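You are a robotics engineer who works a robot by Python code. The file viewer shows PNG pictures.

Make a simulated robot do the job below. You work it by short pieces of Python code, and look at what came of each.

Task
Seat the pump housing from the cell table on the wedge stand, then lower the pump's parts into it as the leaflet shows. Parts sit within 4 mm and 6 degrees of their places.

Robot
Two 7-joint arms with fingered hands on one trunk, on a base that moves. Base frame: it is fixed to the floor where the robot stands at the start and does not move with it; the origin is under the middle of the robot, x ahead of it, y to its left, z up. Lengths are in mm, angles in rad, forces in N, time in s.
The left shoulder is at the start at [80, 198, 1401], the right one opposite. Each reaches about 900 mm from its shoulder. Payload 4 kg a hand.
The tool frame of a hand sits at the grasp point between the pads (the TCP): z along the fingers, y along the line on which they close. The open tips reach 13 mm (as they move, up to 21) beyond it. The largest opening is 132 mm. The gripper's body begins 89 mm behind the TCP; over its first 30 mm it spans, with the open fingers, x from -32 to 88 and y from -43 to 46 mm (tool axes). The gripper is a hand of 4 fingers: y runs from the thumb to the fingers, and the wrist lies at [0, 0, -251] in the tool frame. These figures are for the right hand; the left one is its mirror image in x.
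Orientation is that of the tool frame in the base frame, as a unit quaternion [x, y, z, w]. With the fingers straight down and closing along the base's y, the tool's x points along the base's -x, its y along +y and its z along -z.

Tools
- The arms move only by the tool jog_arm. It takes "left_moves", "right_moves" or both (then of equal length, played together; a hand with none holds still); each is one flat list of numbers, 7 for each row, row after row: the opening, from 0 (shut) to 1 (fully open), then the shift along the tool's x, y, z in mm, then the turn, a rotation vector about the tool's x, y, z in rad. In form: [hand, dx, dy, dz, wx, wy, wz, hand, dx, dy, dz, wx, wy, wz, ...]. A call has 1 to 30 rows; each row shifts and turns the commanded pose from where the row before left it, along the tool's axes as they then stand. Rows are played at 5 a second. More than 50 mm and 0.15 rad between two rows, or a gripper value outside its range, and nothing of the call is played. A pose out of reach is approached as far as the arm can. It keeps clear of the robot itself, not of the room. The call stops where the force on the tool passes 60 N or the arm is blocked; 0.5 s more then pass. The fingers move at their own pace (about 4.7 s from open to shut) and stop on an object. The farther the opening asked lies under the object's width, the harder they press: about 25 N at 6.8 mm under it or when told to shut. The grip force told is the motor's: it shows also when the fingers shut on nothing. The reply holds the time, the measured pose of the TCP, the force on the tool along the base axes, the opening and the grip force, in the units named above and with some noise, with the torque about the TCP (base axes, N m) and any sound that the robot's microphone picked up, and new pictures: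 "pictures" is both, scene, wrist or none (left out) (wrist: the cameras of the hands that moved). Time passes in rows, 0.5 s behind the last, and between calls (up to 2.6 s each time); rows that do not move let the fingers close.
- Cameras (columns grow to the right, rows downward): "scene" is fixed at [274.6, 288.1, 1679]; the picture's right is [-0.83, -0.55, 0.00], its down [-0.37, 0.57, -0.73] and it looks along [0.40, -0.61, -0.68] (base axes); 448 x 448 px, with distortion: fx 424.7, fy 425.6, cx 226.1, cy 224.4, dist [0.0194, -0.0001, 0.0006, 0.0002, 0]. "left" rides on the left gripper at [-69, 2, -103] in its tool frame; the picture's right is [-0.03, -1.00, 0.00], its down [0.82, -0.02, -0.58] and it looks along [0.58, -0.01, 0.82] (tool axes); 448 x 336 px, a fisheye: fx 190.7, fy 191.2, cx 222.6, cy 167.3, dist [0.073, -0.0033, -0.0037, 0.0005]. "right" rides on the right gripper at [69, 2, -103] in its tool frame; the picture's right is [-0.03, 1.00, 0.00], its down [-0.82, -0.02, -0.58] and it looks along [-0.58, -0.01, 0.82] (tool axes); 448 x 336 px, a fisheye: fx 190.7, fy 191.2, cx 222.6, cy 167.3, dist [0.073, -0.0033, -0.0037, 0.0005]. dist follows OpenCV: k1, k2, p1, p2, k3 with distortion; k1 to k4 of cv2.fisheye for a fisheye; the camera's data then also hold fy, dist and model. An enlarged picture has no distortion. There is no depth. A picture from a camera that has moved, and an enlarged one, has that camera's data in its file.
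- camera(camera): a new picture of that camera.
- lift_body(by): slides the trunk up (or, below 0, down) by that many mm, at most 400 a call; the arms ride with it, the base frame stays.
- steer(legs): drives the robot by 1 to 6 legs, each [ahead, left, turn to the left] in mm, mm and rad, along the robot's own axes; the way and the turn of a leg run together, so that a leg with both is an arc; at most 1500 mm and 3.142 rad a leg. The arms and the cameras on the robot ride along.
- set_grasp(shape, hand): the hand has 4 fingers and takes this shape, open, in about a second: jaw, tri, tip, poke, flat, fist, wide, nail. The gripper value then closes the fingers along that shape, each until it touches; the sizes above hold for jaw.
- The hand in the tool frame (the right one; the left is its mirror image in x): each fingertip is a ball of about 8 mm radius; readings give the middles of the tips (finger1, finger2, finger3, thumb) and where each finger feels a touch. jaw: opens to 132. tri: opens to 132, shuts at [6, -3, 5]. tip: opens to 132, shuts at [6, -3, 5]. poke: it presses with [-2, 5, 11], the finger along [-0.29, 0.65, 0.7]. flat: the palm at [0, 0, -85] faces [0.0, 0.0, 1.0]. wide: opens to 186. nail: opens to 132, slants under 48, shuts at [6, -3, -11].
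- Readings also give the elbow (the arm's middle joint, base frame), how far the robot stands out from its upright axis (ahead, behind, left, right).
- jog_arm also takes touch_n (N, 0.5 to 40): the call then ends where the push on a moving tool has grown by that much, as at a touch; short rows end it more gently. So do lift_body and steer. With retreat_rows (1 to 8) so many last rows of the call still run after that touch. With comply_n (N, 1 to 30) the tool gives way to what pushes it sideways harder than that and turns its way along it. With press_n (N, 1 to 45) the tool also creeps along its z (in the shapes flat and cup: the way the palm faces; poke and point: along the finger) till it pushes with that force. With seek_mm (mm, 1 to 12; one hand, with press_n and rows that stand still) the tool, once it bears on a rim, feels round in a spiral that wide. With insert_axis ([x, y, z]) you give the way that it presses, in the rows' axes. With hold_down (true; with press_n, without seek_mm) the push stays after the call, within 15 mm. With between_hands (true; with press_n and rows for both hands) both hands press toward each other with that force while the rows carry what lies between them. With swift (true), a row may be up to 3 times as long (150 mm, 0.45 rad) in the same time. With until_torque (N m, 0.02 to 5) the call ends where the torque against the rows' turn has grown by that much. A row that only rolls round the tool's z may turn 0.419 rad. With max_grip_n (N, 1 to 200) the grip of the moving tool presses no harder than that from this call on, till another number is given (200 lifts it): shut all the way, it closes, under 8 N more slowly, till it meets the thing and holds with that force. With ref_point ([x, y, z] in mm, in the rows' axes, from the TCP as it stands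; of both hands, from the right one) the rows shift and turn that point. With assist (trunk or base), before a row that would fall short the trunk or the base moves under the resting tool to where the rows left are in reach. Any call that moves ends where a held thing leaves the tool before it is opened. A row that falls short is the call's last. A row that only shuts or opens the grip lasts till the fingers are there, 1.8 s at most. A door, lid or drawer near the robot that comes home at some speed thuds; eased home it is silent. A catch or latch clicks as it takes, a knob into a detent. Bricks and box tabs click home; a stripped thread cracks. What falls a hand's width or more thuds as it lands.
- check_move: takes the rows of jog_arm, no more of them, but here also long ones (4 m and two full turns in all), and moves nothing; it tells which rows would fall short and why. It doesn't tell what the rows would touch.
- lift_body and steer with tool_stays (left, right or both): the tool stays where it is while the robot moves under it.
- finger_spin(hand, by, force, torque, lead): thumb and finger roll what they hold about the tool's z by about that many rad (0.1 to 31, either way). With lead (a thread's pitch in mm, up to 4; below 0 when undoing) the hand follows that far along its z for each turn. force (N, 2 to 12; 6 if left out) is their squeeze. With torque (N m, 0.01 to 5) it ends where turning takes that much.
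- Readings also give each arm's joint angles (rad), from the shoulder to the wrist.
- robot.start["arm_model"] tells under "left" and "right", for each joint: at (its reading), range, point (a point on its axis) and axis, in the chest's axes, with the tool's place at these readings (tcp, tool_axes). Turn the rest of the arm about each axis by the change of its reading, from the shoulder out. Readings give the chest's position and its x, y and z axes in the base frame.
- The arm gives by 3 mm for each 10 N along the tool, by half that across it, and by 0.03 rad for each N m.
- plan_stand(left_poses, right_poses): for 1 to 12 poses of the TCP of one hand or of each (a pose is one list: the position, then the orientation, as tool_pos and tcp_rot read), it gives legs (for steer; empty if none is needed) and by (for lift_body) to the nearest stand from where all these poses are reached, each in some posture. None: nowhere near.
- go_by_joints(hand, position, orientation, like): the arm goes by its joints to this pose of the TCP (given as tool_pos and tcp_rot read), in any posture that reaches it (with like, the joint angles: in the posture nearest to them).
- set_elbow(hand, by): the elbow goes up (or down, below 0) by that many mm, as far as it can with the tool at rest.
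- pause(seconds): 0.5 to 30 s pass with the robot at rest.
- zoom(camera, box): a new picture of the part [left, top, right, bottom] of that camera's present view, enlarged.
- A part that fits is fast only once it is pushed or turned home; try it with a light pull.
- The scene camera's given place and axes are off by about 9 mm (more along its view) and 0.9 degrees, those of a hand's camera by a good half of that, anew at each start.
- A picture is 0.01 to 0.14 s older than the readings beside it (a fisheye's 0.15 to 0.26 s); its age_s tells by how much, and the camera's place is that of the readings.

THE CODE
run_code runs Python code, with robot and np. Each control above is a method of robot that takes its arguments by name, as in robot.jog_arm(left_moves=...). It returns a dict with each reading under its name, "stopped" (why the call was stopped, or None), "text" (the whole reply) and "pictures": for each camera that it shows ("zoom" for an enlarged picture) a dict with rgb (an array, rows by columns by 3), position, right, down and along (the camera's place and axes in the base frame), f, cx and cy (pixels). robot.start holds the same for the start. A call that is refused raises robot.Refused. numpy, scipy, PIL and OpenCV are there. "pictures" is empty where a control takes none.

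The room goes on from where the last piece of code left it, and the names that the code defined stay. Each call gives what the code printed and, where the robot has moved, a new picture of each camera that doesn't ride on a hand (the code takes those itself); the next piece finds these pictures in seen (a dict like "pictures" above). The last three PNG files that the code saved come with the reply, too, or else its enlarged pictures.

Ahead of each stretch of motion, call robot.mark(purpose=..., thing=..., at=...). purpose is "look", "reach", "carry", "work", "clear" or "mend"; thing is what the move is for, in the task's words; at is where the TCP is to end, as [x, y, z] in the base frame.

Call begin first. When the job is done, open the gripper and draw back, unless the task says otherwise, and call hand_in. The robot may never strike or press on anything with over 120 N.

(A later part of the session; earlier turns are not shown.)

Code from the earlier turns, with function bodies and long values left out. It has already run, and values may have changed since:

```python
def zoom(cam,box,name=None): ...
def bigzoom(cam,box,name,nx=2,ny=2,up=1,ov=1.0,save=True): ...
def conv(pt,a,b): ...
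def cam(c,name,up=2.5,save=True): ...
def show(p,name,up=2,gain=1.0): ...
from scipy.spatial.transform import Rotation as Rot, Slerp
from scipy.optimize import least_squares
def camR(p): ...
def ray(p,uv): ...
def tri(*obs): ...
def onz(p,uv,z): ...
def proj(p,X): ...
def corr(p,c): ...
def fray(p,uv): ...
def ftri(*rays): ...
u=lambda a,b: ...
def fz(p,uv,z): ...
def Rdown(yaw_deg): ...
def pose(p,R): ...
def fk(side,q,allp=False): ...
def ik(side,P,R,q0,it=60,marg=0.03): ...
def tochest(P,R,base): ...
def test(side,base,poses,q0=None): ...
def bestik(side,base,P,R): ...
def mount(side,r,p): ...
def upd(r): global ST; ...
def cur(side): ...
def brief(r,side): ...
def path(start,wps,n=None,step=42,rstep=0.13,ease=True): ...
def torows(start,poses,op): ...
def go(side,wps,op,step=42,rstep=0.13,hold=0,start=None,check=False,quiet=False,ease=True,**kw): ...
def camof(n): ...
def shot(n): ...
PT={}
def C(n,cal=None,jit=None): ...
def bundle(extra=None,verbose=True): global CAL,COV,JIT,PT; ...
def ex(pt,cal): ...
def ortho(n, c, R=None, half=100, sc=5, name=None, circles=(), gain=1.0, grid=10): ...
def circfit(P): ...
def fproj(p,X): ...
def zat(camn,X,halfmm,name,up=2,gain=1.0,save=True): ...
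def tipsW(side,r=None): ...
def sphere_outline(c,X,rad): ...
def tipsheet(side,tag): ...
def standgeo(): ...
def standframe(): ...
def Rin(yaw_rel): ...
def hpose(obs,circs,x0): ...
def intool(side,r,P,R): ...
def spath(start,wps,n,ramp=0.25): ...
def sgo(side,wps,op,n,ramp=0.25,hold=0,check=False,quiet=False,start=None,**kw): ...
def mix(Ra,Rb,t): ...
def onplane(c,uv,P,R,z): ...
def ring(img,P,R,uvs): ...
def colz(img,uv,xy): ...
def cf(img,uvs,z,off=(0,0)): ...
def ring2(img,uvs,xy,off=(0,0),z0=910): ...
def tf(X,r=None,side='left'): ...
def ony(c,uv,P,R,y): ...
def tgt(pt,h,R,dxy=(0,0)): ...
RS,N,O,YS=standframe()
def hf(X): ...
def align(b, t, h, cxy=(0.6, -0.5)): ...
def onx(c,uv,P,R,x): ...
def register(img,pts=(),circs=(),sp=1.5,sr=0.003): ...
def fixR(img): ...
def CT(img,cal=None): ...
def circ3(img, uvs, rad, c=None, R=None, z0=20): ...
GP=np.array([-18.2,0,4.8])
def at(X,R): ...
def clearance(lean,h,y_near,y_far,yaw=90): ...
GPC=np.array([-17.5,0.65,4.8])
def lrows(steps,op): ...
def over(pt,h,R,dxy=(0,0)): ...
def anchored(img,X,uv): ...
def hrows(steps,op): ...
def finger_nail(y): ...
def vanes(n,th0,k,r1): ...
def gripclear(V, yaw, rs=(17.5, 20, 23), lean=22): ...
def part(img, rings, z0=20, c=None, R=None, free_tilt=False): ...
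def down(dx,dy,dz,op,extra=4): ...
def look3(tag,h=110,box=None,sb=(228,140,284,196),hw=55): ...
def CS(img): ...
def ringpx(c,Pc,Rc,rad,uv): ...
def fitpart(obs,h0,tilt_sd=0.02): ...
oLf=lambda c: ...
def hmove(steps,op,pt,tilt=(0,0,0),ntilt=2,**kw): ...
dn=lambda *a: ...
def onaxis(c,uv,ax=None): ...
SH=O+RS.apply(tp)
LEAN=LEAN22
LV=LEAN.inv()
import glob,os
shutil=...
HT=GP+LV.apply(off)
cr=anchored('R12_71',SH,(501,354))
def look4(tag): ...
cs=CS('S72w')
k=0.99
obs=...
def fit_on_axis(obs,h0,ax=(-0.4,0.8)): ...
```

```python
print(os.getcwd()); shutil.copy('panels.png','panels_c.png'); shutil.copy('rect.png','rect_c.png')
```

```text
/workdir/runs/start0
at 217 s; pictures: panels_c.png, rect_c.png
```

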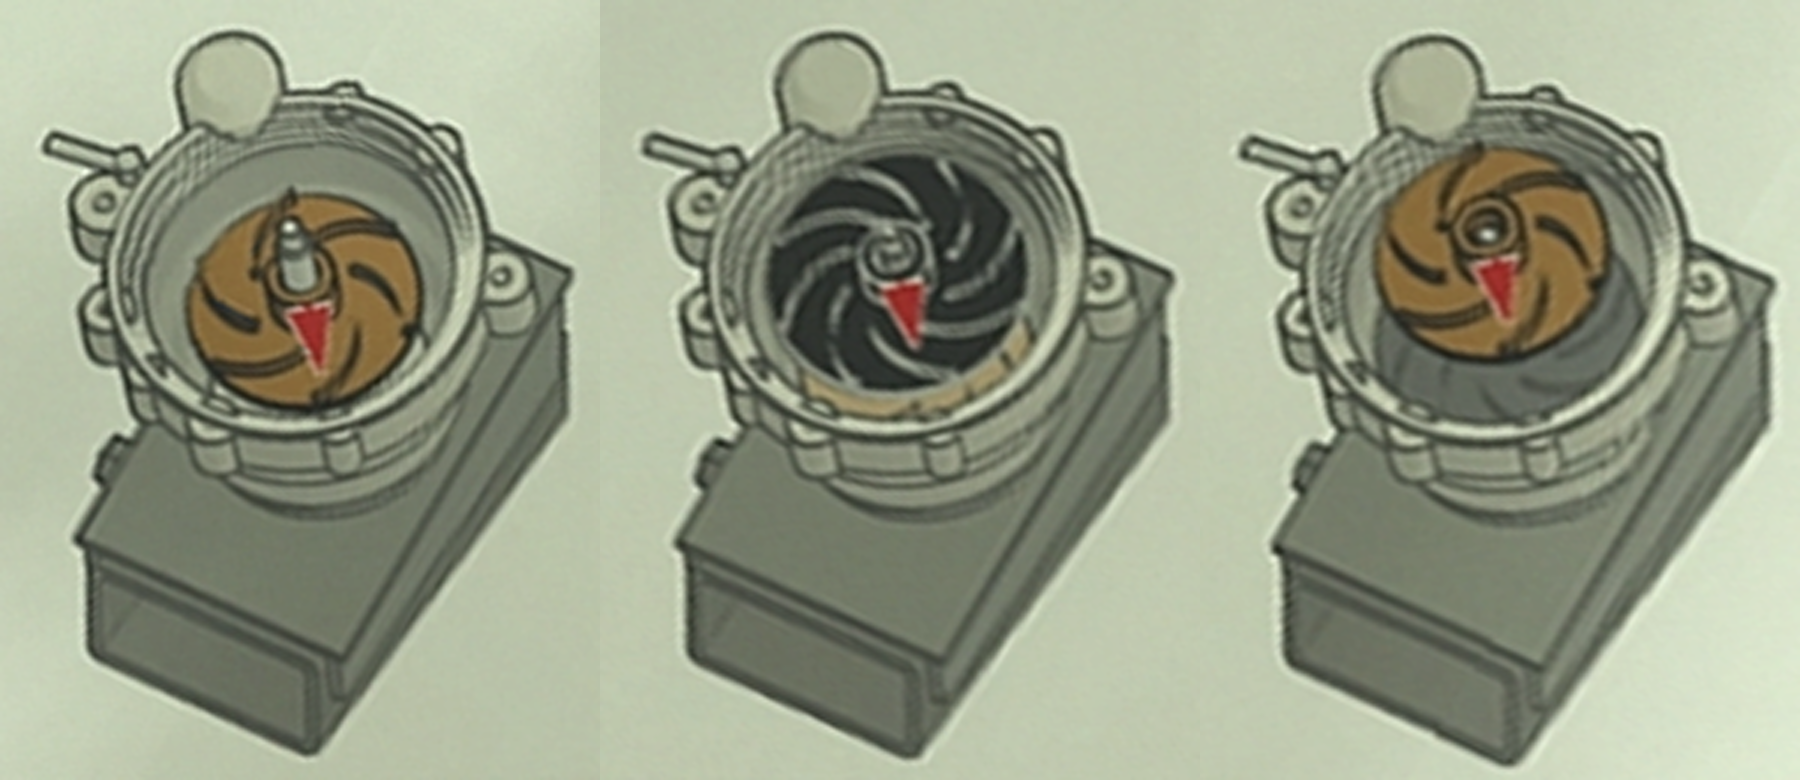

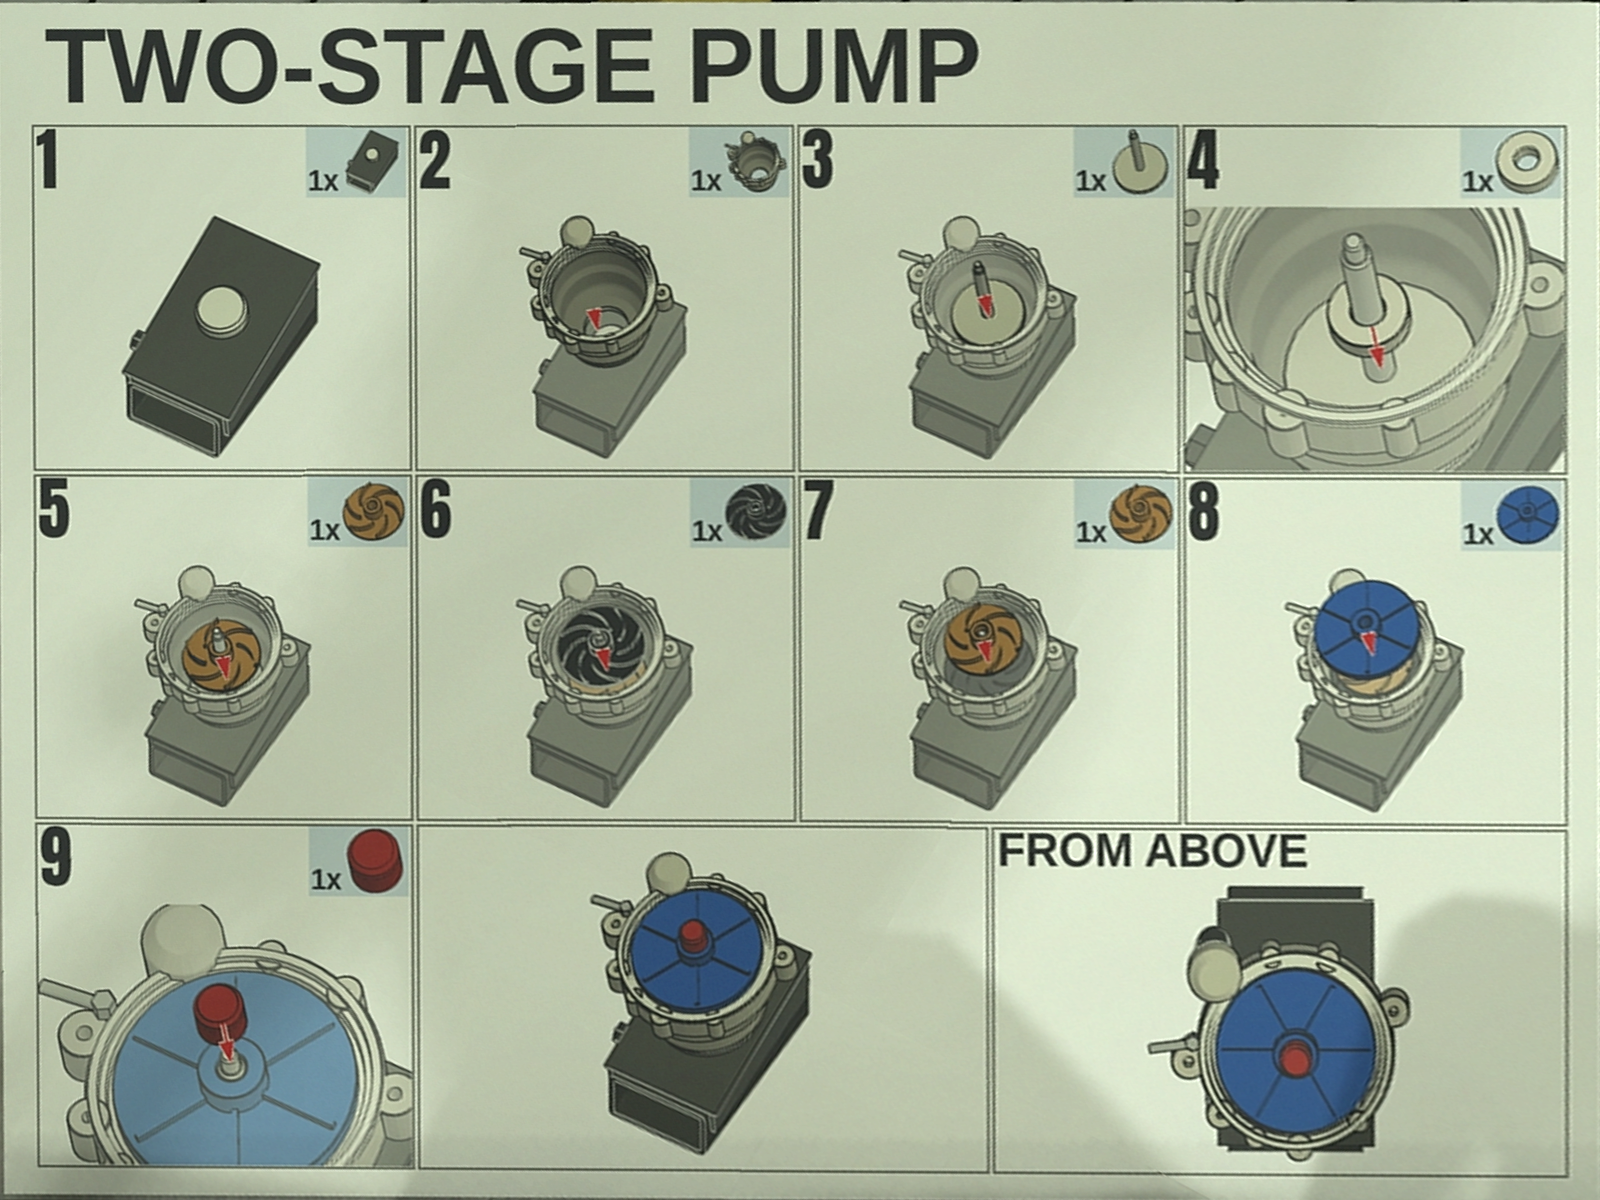

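```python
robot.mark(purpose='work',thing='cover',at=[float(x) for x in cur('left')[0]-N*1.5])
r=hmove([(0,-.3,-1),(0,-.2,-0.8),(0,0,0),(0,0,0)],0,HT)
q=show(zoom('scene',[224,138,284,198]),'S73w',2,1.5)
q=show(zoom('left',[125,15,325,215]),'L73w',2.4,1.3)
```

```text
None | moved [ 0.01 -0.37 -0.49] now [-0.56  0.97 96.87] F [ 0.24 -1.28  3.79] grip 13.5 23.0 []
at 218 s; pictures: scene, S73w.png, L73w.png
```

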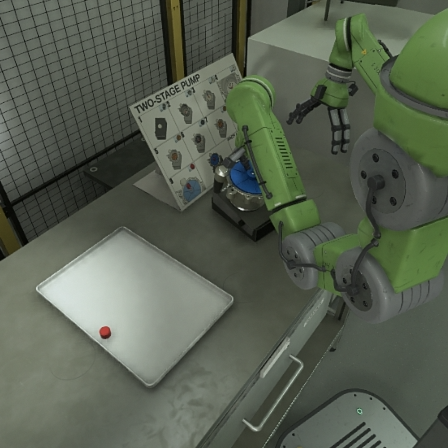

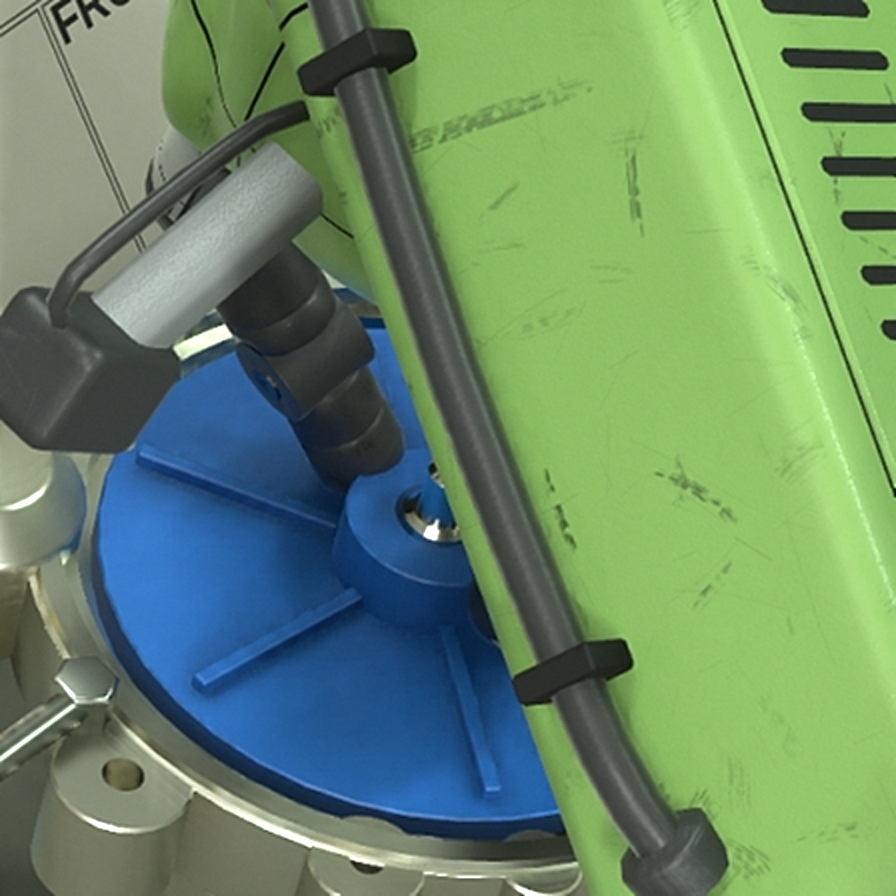

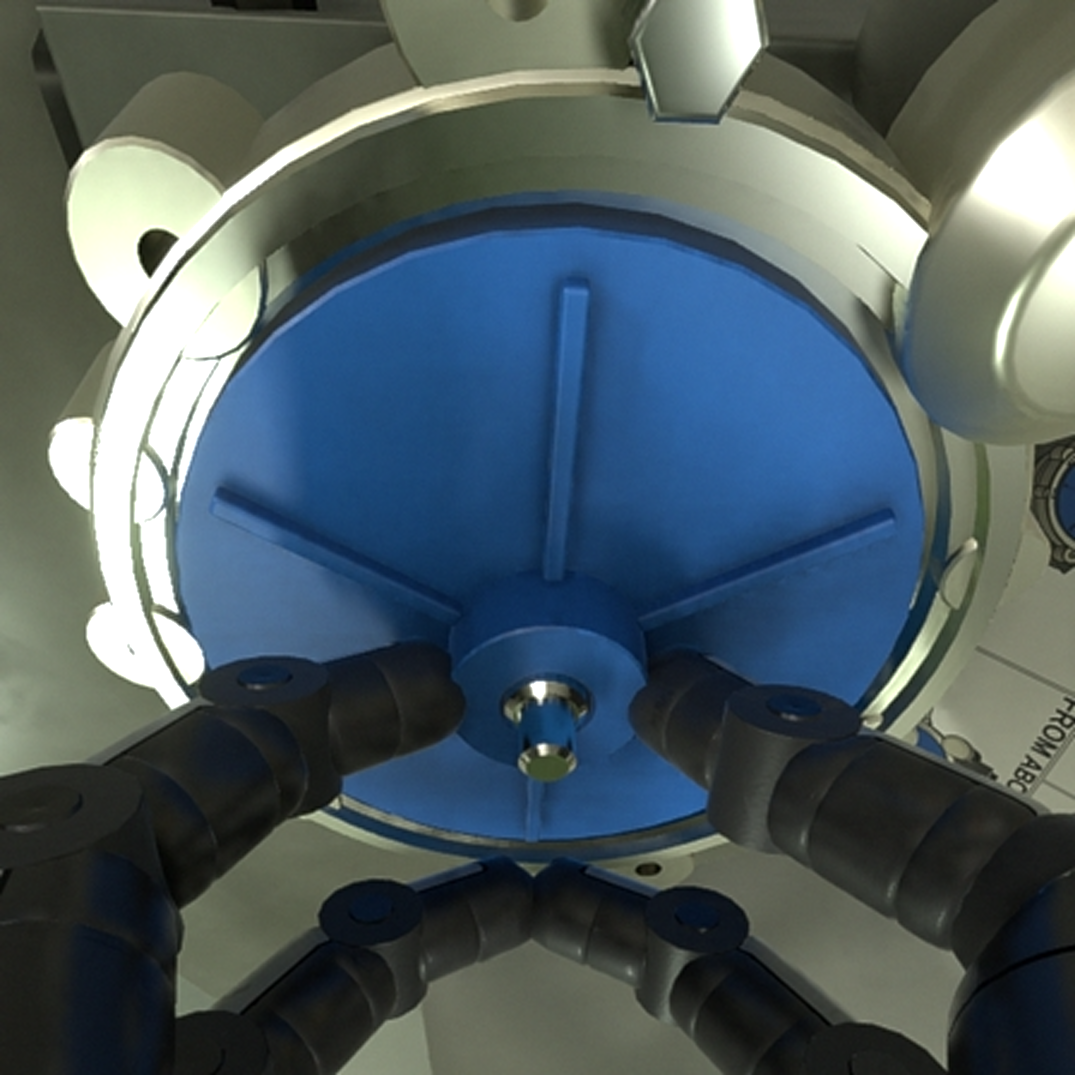

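```python
robot.mark(purpose='clear',thing='cover',at=[float(x) for x in cur('left')[0]+N*36])
r=hmove([(0,0,1.2),(0,0,.5),(0,0,0),(0,0,0),(0,0,3),(0,0,8),(0,0,12),(0,0,11)],0.28,HT)
look4(74)
Rcur=cur('left')[1]; Xc=cur('left')[0]+Rcur.apply(GP)
Rp=Rdown(85)*LEAN; Xh=np.array(PT['cap'])+[0,0,16]
wps=[at(Xc+RS.apply([3,55,10]),Rcur),at((685,-215,1065),mix(Rcur,Rp,.5)),at(Xh+[-5,-25,45],Rp),at(Xh,Rp)]
if r['stopped'] is None and abs(r['left_contact_force'][2])<1:
    robot.mark(purpose='reach',thing='cap',at=[float(x) for x in at(np.array(PT['cap'])-[0,0,5],Rp)[0]])
    r=sgo('left',wps,[0.28,0.23,0.23,0.23],20,hold=2,quiet=True); print(r['stopped'],cur('left')[0]+cur('left')[1].apply(GP),r['left_gripper_width'])
    q=show(zoom('scene',[224,138,284,198]),'S75w',2,1.5)
    q=zat('right',O+N*95,66,'R12_75',2.4,1.2)
    q=show(zoom('left',[165,75,285,195]),'L75w',2.4,1.3)
```

```text
None | moved [ 0.39  1.12 34.8 ] now [ -0.17   2.09 131.67] F [-0.58 -0.77 -0.28] grip 0.0 37.9 []
None [734.08  17.79 935.7 ] 30.4
at 225 s; pictures: scene, S75w.png, R12_75.png, L75w.png
```

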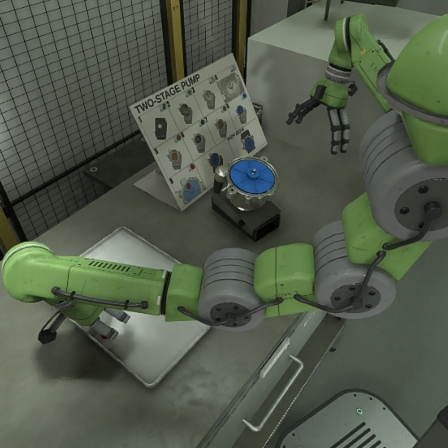

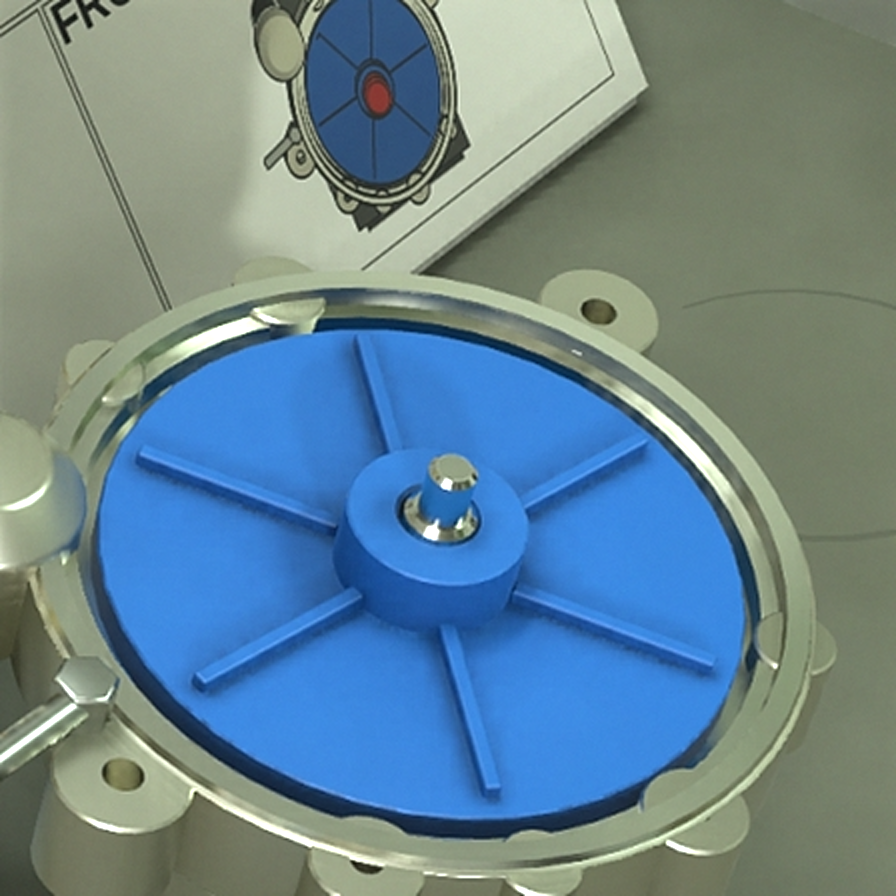

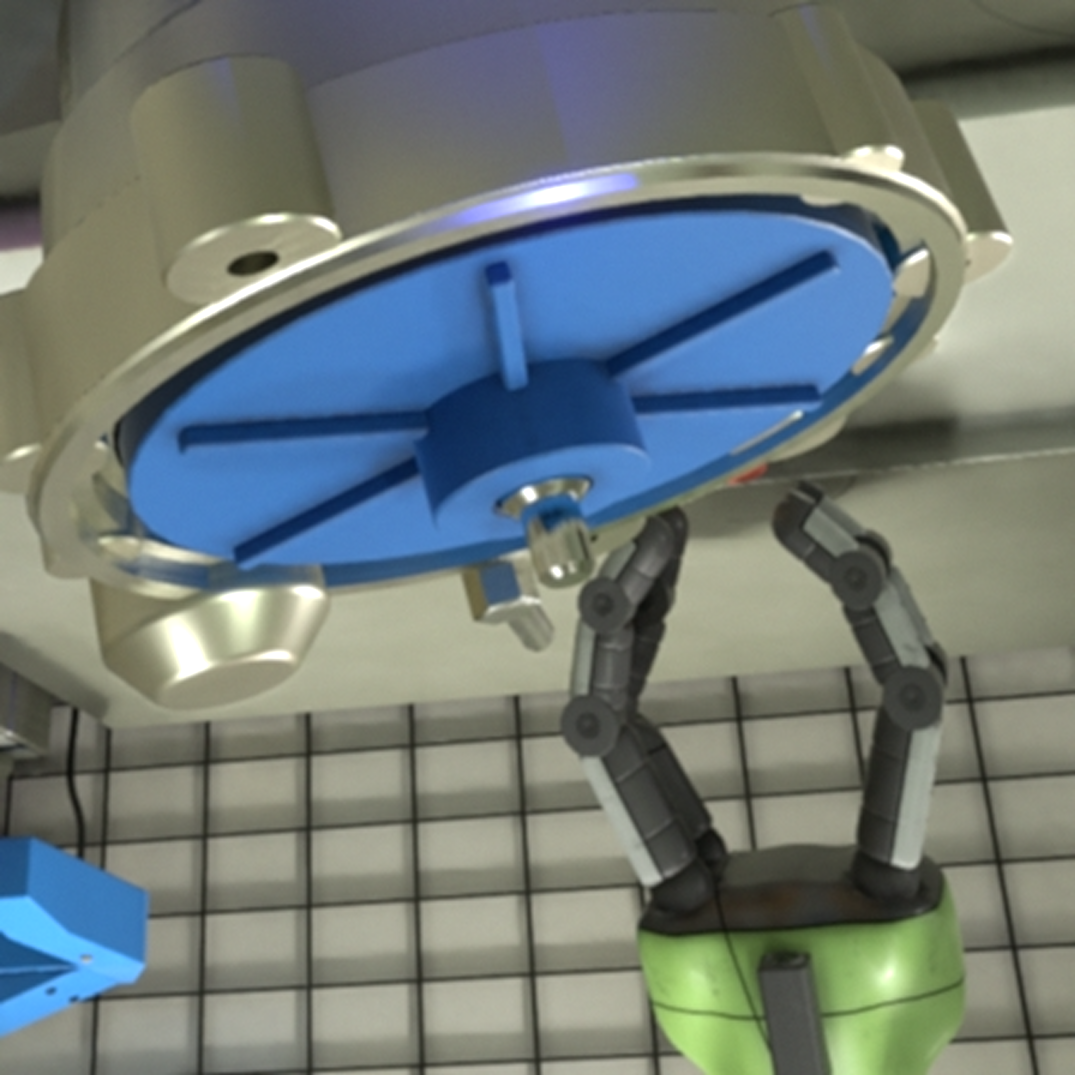

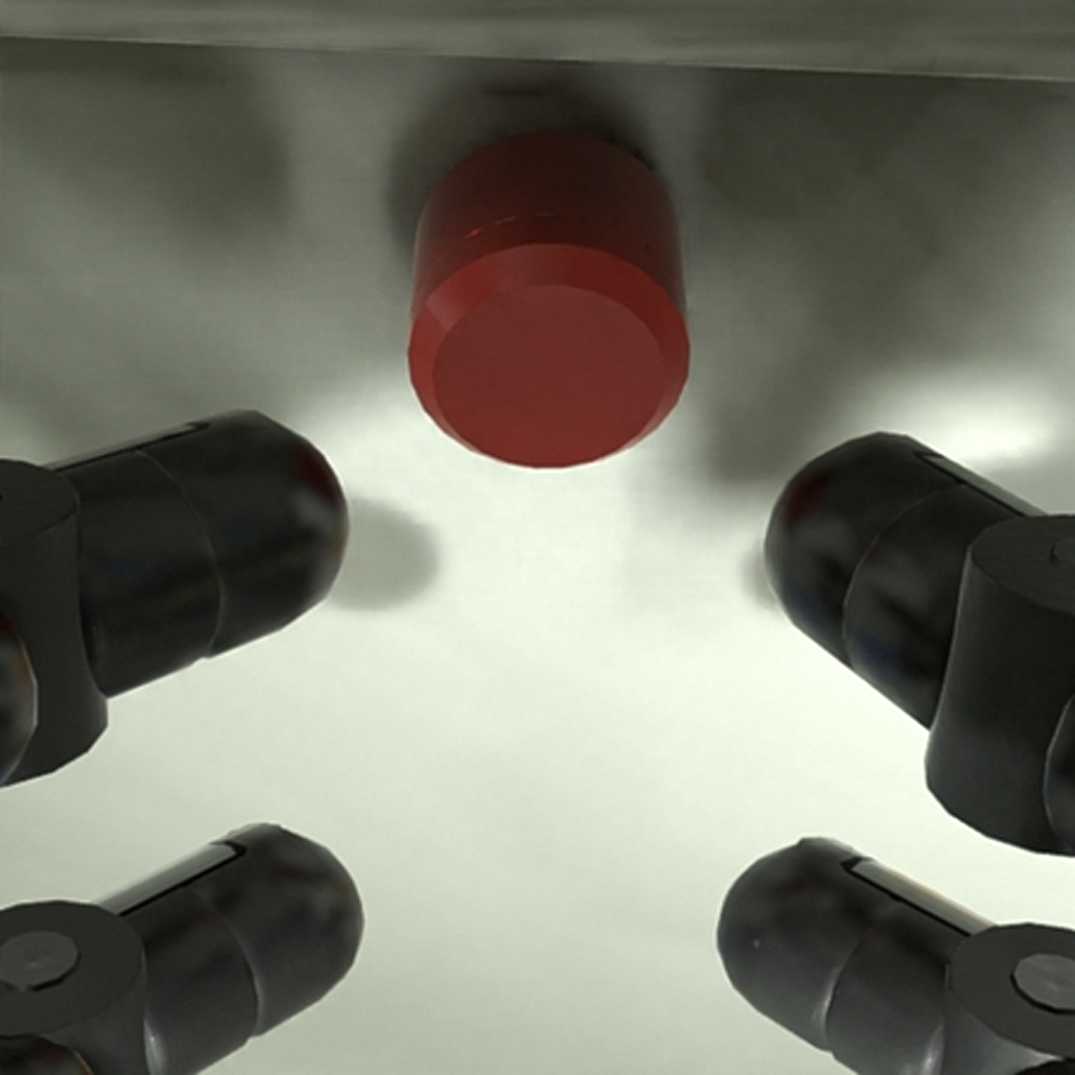

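```python
c=CT('L75w')
outer=[(408,350),(548,243),(690,358),(440,285),(660,290),(425,408),(672,412)]; top=[(433,372),(548,284),(664,378),(548,467),(468,310),(630,313)]; botc=[(550,131),(480,148),(620,150),(440,185)]
for dz in (13,14,15,16,17,18):
    def res(x):
        P=GPC+LV.apply([x[0],x[1],dz])
        return [np.linalg.norm(onplane(c,uv,P,LV,d)[:2])-rad for rad,d,uvs in[(x[2],0,top),(x[3],x[4],outer),(x[3],x[5],botc)] for uv in uvs]
    s=least_squares(res,[0,0,9,11,2,15]); print(dz,s.x,'floor',round(dz+s.x[5],1),np.abs(s.fun).max().round(2))
cs=CS('S75w'); print('tip',onplane(cs,(454,467),O,RS,108.5),'hub',onaxis(cs,np.array([436,516])))
for uv in [(143,452),(360,339),(644,438),(712,660),(490,790),(200,681)]:
    v=onplane(cs,uv,O,RS,87.5)[:2]-[-.2,.8]; print(np.hypot(*v).round(1),(np.degrees(np.arctan2(v[1],v[0]))%60).round(1))
```

```text
13 [-3.33  0.6   8.81 10.8   1.9  15.27] floor 28.3 0.18
14 [-2.46  0.56  8.9  10.91  1.92 15.43] floor 29.4 0.18
15 [-1.59  0.52  9.   11.03  1.94 15.59] floor 30.6 0.19
16 [-0.72  0.49  9.09 11.14  1.96 15.76] floor 31.8 0.19
17 [ 0.15  0.45  9.19 11.26  1.98 15.92] floor 32.9 0.19
18 [ 1.02  0.42  9.28 11.37  2.   16.08] floor 34.1 0.19
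tip [ -0.08   0.4  108.5 ] hub (np.float64(97.1), array([3.14, 0.93]))
49.5 29.8
48.9 30.9
49.8 29.8
49.2 30.6
49.4 29.5
49.5 29.8
at 225 s; pictures: none, as the robot has not moved
```

```python
r=down(-1.5,0.4,20.3,0.21,extra=0)
r=upd(robot.jog_arm(left_moves=[0,0,0,0,0,0,0]*4,max_grip_n=12)); brief(r,'left')
q=show(zoom('left',[165,75,285,195]),'L76w',2.4,1.3)
```

```text
None [  0.4   0.7 -19.9] [0.9, -0.7, 0.2]
t 229.3 stopped None
   left_tool_pos [733.0, 3.4, 927.0]
   left_tcp_rot [-0.662, 0.725, -0.13, -0.141]
   left_contact_force [-0.6, 0.4, 0.3]
   left_mean force [-0.09, -0.16, 0.37]
   left_wrist_torque [0.0, 0.0, 0.0]
   left_gripper_width 9.4
   left_grip_force 7.4
   left_shape tri
   left_fingertips [[-18.2, 17.9, 5.2], [18.2, 3.8, 5.0], [18.2, -7.3, 5.2], [-18.8, -14.1, 4.9]]
   left_touch [[-18.6, 11.8, 4.1], None, None, [-19.0, -9.1, 5.1]]
   left_joint angles [0.915, 0.258, 0.66, 0.744, 2.599, 2.361, -1.384]
   left_elbow [463.6, -42.1, 1169.3]
   left joints allow a turn about the tool's z of [1.745, -4.538]
   trunk travel left (down, up) [-811.0, 29.0]
   chest position [134.8, -277.9, 1404.1]
at 229 s; pictures: scene, L76w.png
```

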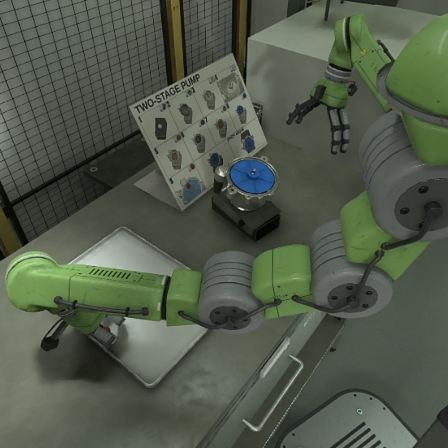

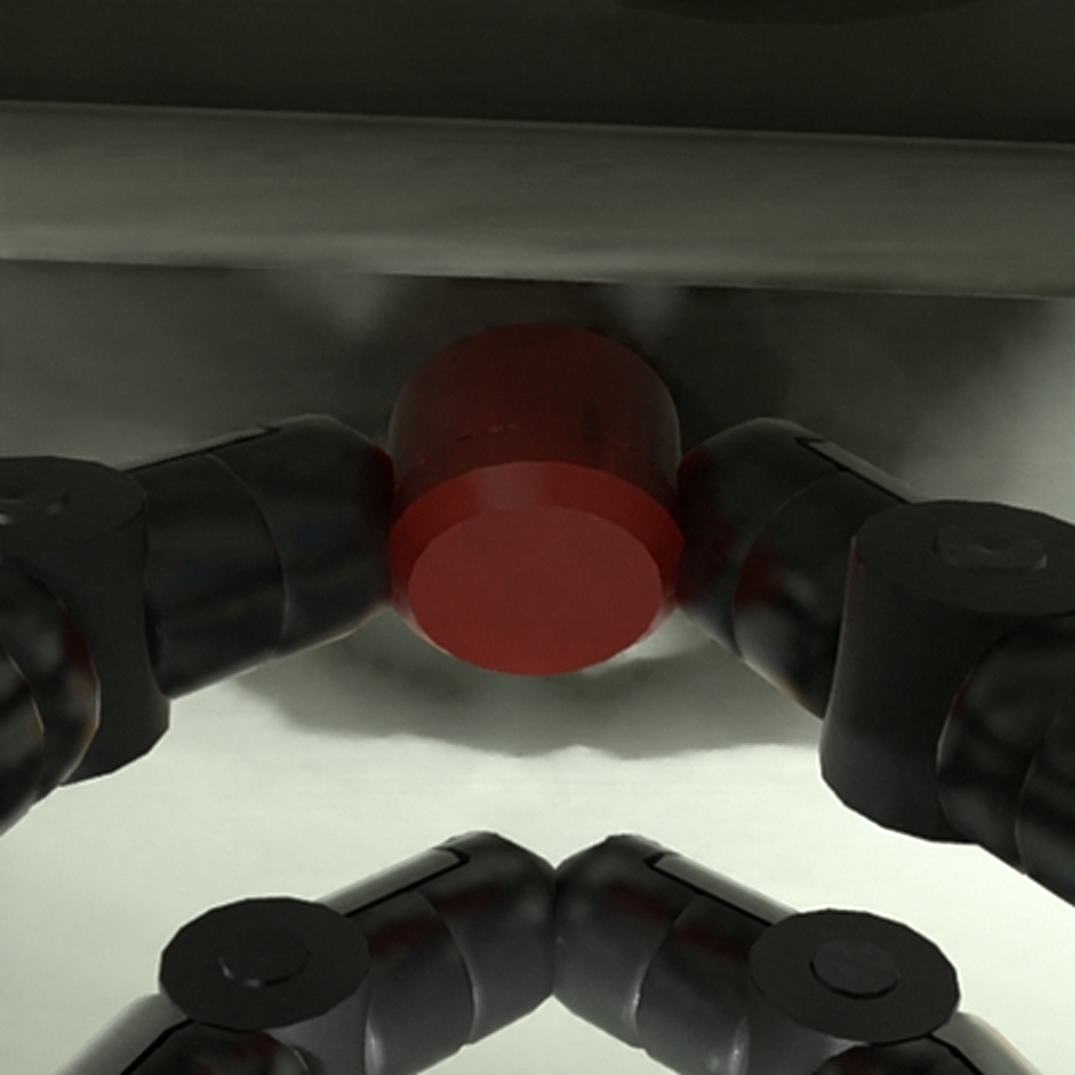

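```python
X,t,e=part('L76w',[(9.0,0,[(408,588),(535,506),(661,592),(535,676),(445,530),(625,533),(445,648),(623,651)]),(11.03,1.94,[(535,461),(470,470),(600,472),(420,498),(650,502),(683,545)]),(11.03,15.6,[(535,323),(470,335),(600,336),(420,368),(655,373)])],z0=0)
off=LEAN.apply(X-GPC); print(X,t,e,off)
assert abs(off[0])<1.8 and off[2]<-3
HT=GP+LV.apply(off); Rh1=Rin(82)*LEAN
R0=cur('left')[1]; X0=cur('left')[0]+R0.apply(GP)
wps=[at(X0+[-1,-4,30],R0),at((720,-50,1015),mix(R0,Rh1,.2)),at((680,-290,1095),mix(R0,Rh1,.8)),over(HT,140,Rh1,(3,50)),over(HT,133,Rh1,(0.2,0.6))]
robot.mark(purpose='carry',thing='cap',at=[float(x) for x in over(HT,113,Rh1)[0]])
r=sgo('left',wps,0,22,ramp=0.3,hold=2,quiet=True)
print(r['stopped'],hf(cur('left')[0]+cur('left')[1].apply(HT)),r['left_mean force'],r['left_grip_force'])
def look5(tag):
    q=show(zoom('left',[165,75,285,195]),f'L{tag}w',2.4,1.3)
    q=show(zoom('scene',[238,150,270,182]),f'S{tag}w',2,1.5)
    q=zat('right',O+N*112,32,f'R12_{tag}',2.4,1.2)
look5(77)
```

```text
[-15.6    2.19  -0.96] [ 0.01 -0.01] 0.24 [-0.4   1.54 -6.05]
None [ -2.17   1.65 131.35] [-0.16, 0.05, 0.01] 11.8
at 235 s; pictures: scene, L77w.png, S77w.png, R12_77.png
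```

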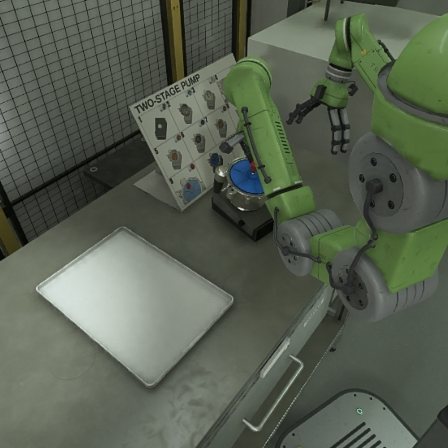

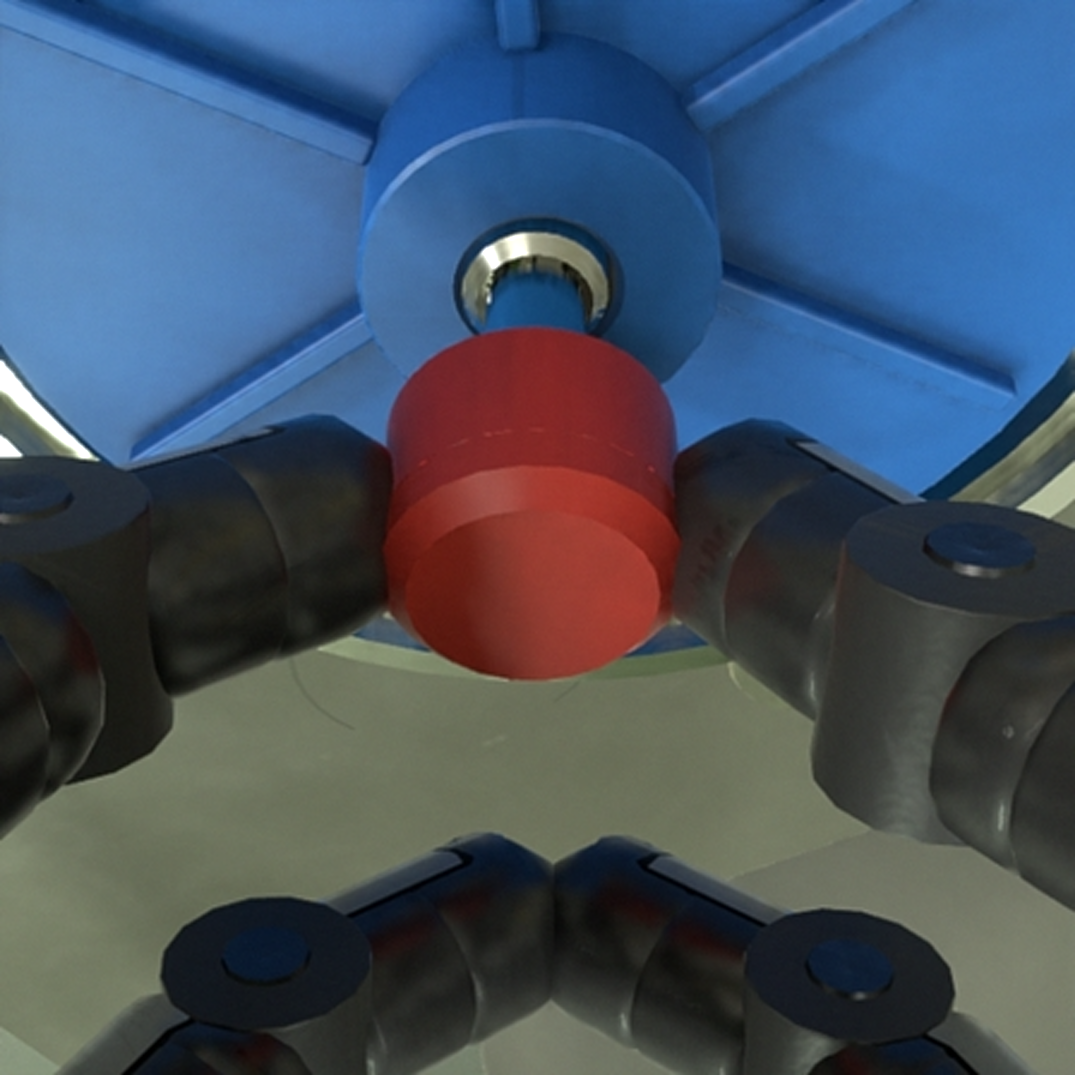

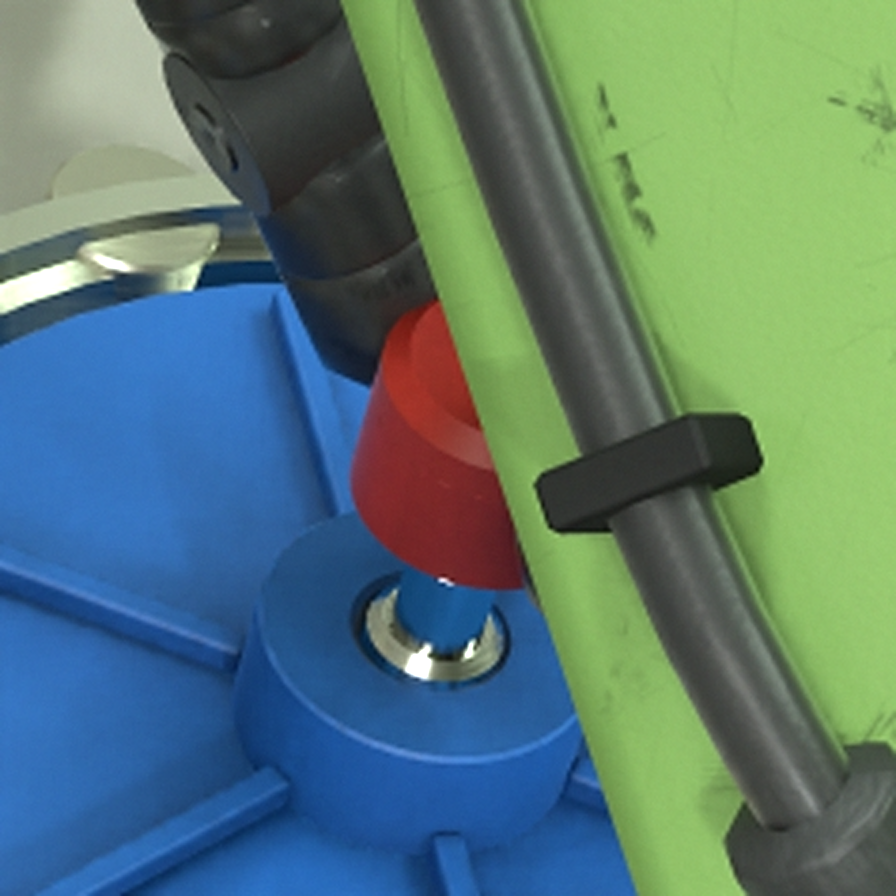

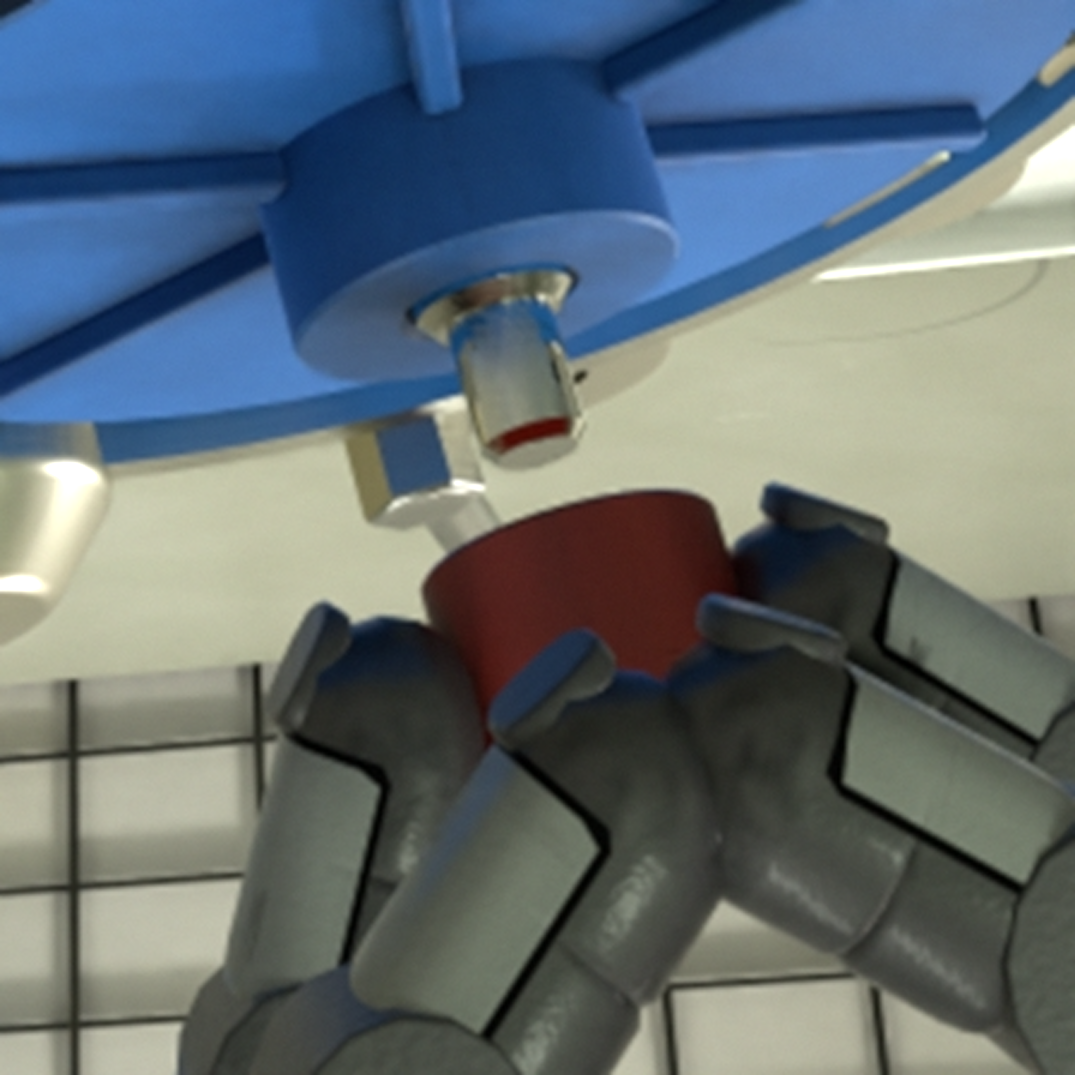

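```python
TIP=O+RS.apply([-0.08,0.4,108.5])
cs=CS('S77w'); cr=anchored('R12_77',TIP,(536,451))
obs=[(cs,9.0,0,[(412,355),(420,385),(440,410),(475,428),(425,318)]),(cs,11.03,1.94,[(382,365),(392,402),(425,440),(485,468),(398,325)]),(cs,11.03,15.6,[(352,485),(365,525),(400,560),(450,582),(510,589)]),
(cr,11.03,15.6,[(423,592),(450,555),(500,527),(560,505),(620,492),(680,490),(712,503)])]
x=fitpart(obs,131,tilt_sd=0.01); print('bottom',x[:3]-Rot.from_rotvec([x[3],x[4],0]).apply([0,0,15.6]))
print('shoulder in right',proj(cr,O+RS.apply([-0.08,0.4,97.3])),proj(cs,O+RS.apply([-0.08,0.4,97.3])))
X1,t,e=part('L77w',[(9.0,0,[(405,594),(532,511),(659,597),(532,681),(442,535),(622,538),(442,653),(620,656)]),(11.03,1.94,[(532,465),(467,474),(597,476),(417,503),(647,507),(680,550)]),(11.03,15.6,[(532,327),(467,339),(597,340),(417,372),(652,377)])],z0=0); print(LEAN.apply(X1-GPC),e)
X2,t,e=part('L77w',[(14.8,0,[(359,275),(385,190),(450,137),(540,119),(630,140),(695,195),(723,280),(705,340),(385,355)])],z0=30); print(LEAN.apply(X2-GPC),e)
print('hub-cap in housing frame',RS.inv().apply(cur('left')[1].apply(X2-X1)))
```

```text
top [ -0.72   0.7  130.74] tilt [-0.31 -0.52] sd [0.08 0.07 0.05] rms 2.44
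bottom [ -0.57   0.62 115.14]
shoulder in right [490.26 296.91] [432.61 629.53]
[-0.47  1.75 -6.57] 0.27
[-2.08  1.28 25.56] 0.17
hub-cap in housing frame [  0.59   1.5  -32.13]
at 235 s; pictures: none, as the robot has not moved
```

```python
r=hmove([(.3,-.05,-2.5),(.15,-.05,-2.5),(0,0,-1.5),(0,0,-1.5),(0,0,-2),(0,0,-2.5),(0,0,-2.5),(0,0,-1.5)]+dn(1,1,1,1)+[(0,0,0)],0,HT,touch_n=3.5)
look5(78)
```

```text
stopped in row 11 (left hand): the force on the tool changed by as much as was asked; the commanded pose now lies on the row's line, as far along as the tool got | moved [  3.09   0.08 -14.48] now [  0.93   1.73 116.87] F [-1.21 -1.91  1.52] grip 12.0 9.7 []
at 238 s; pictures: scene, L78w.png, S78w.png, R12_78.png
```

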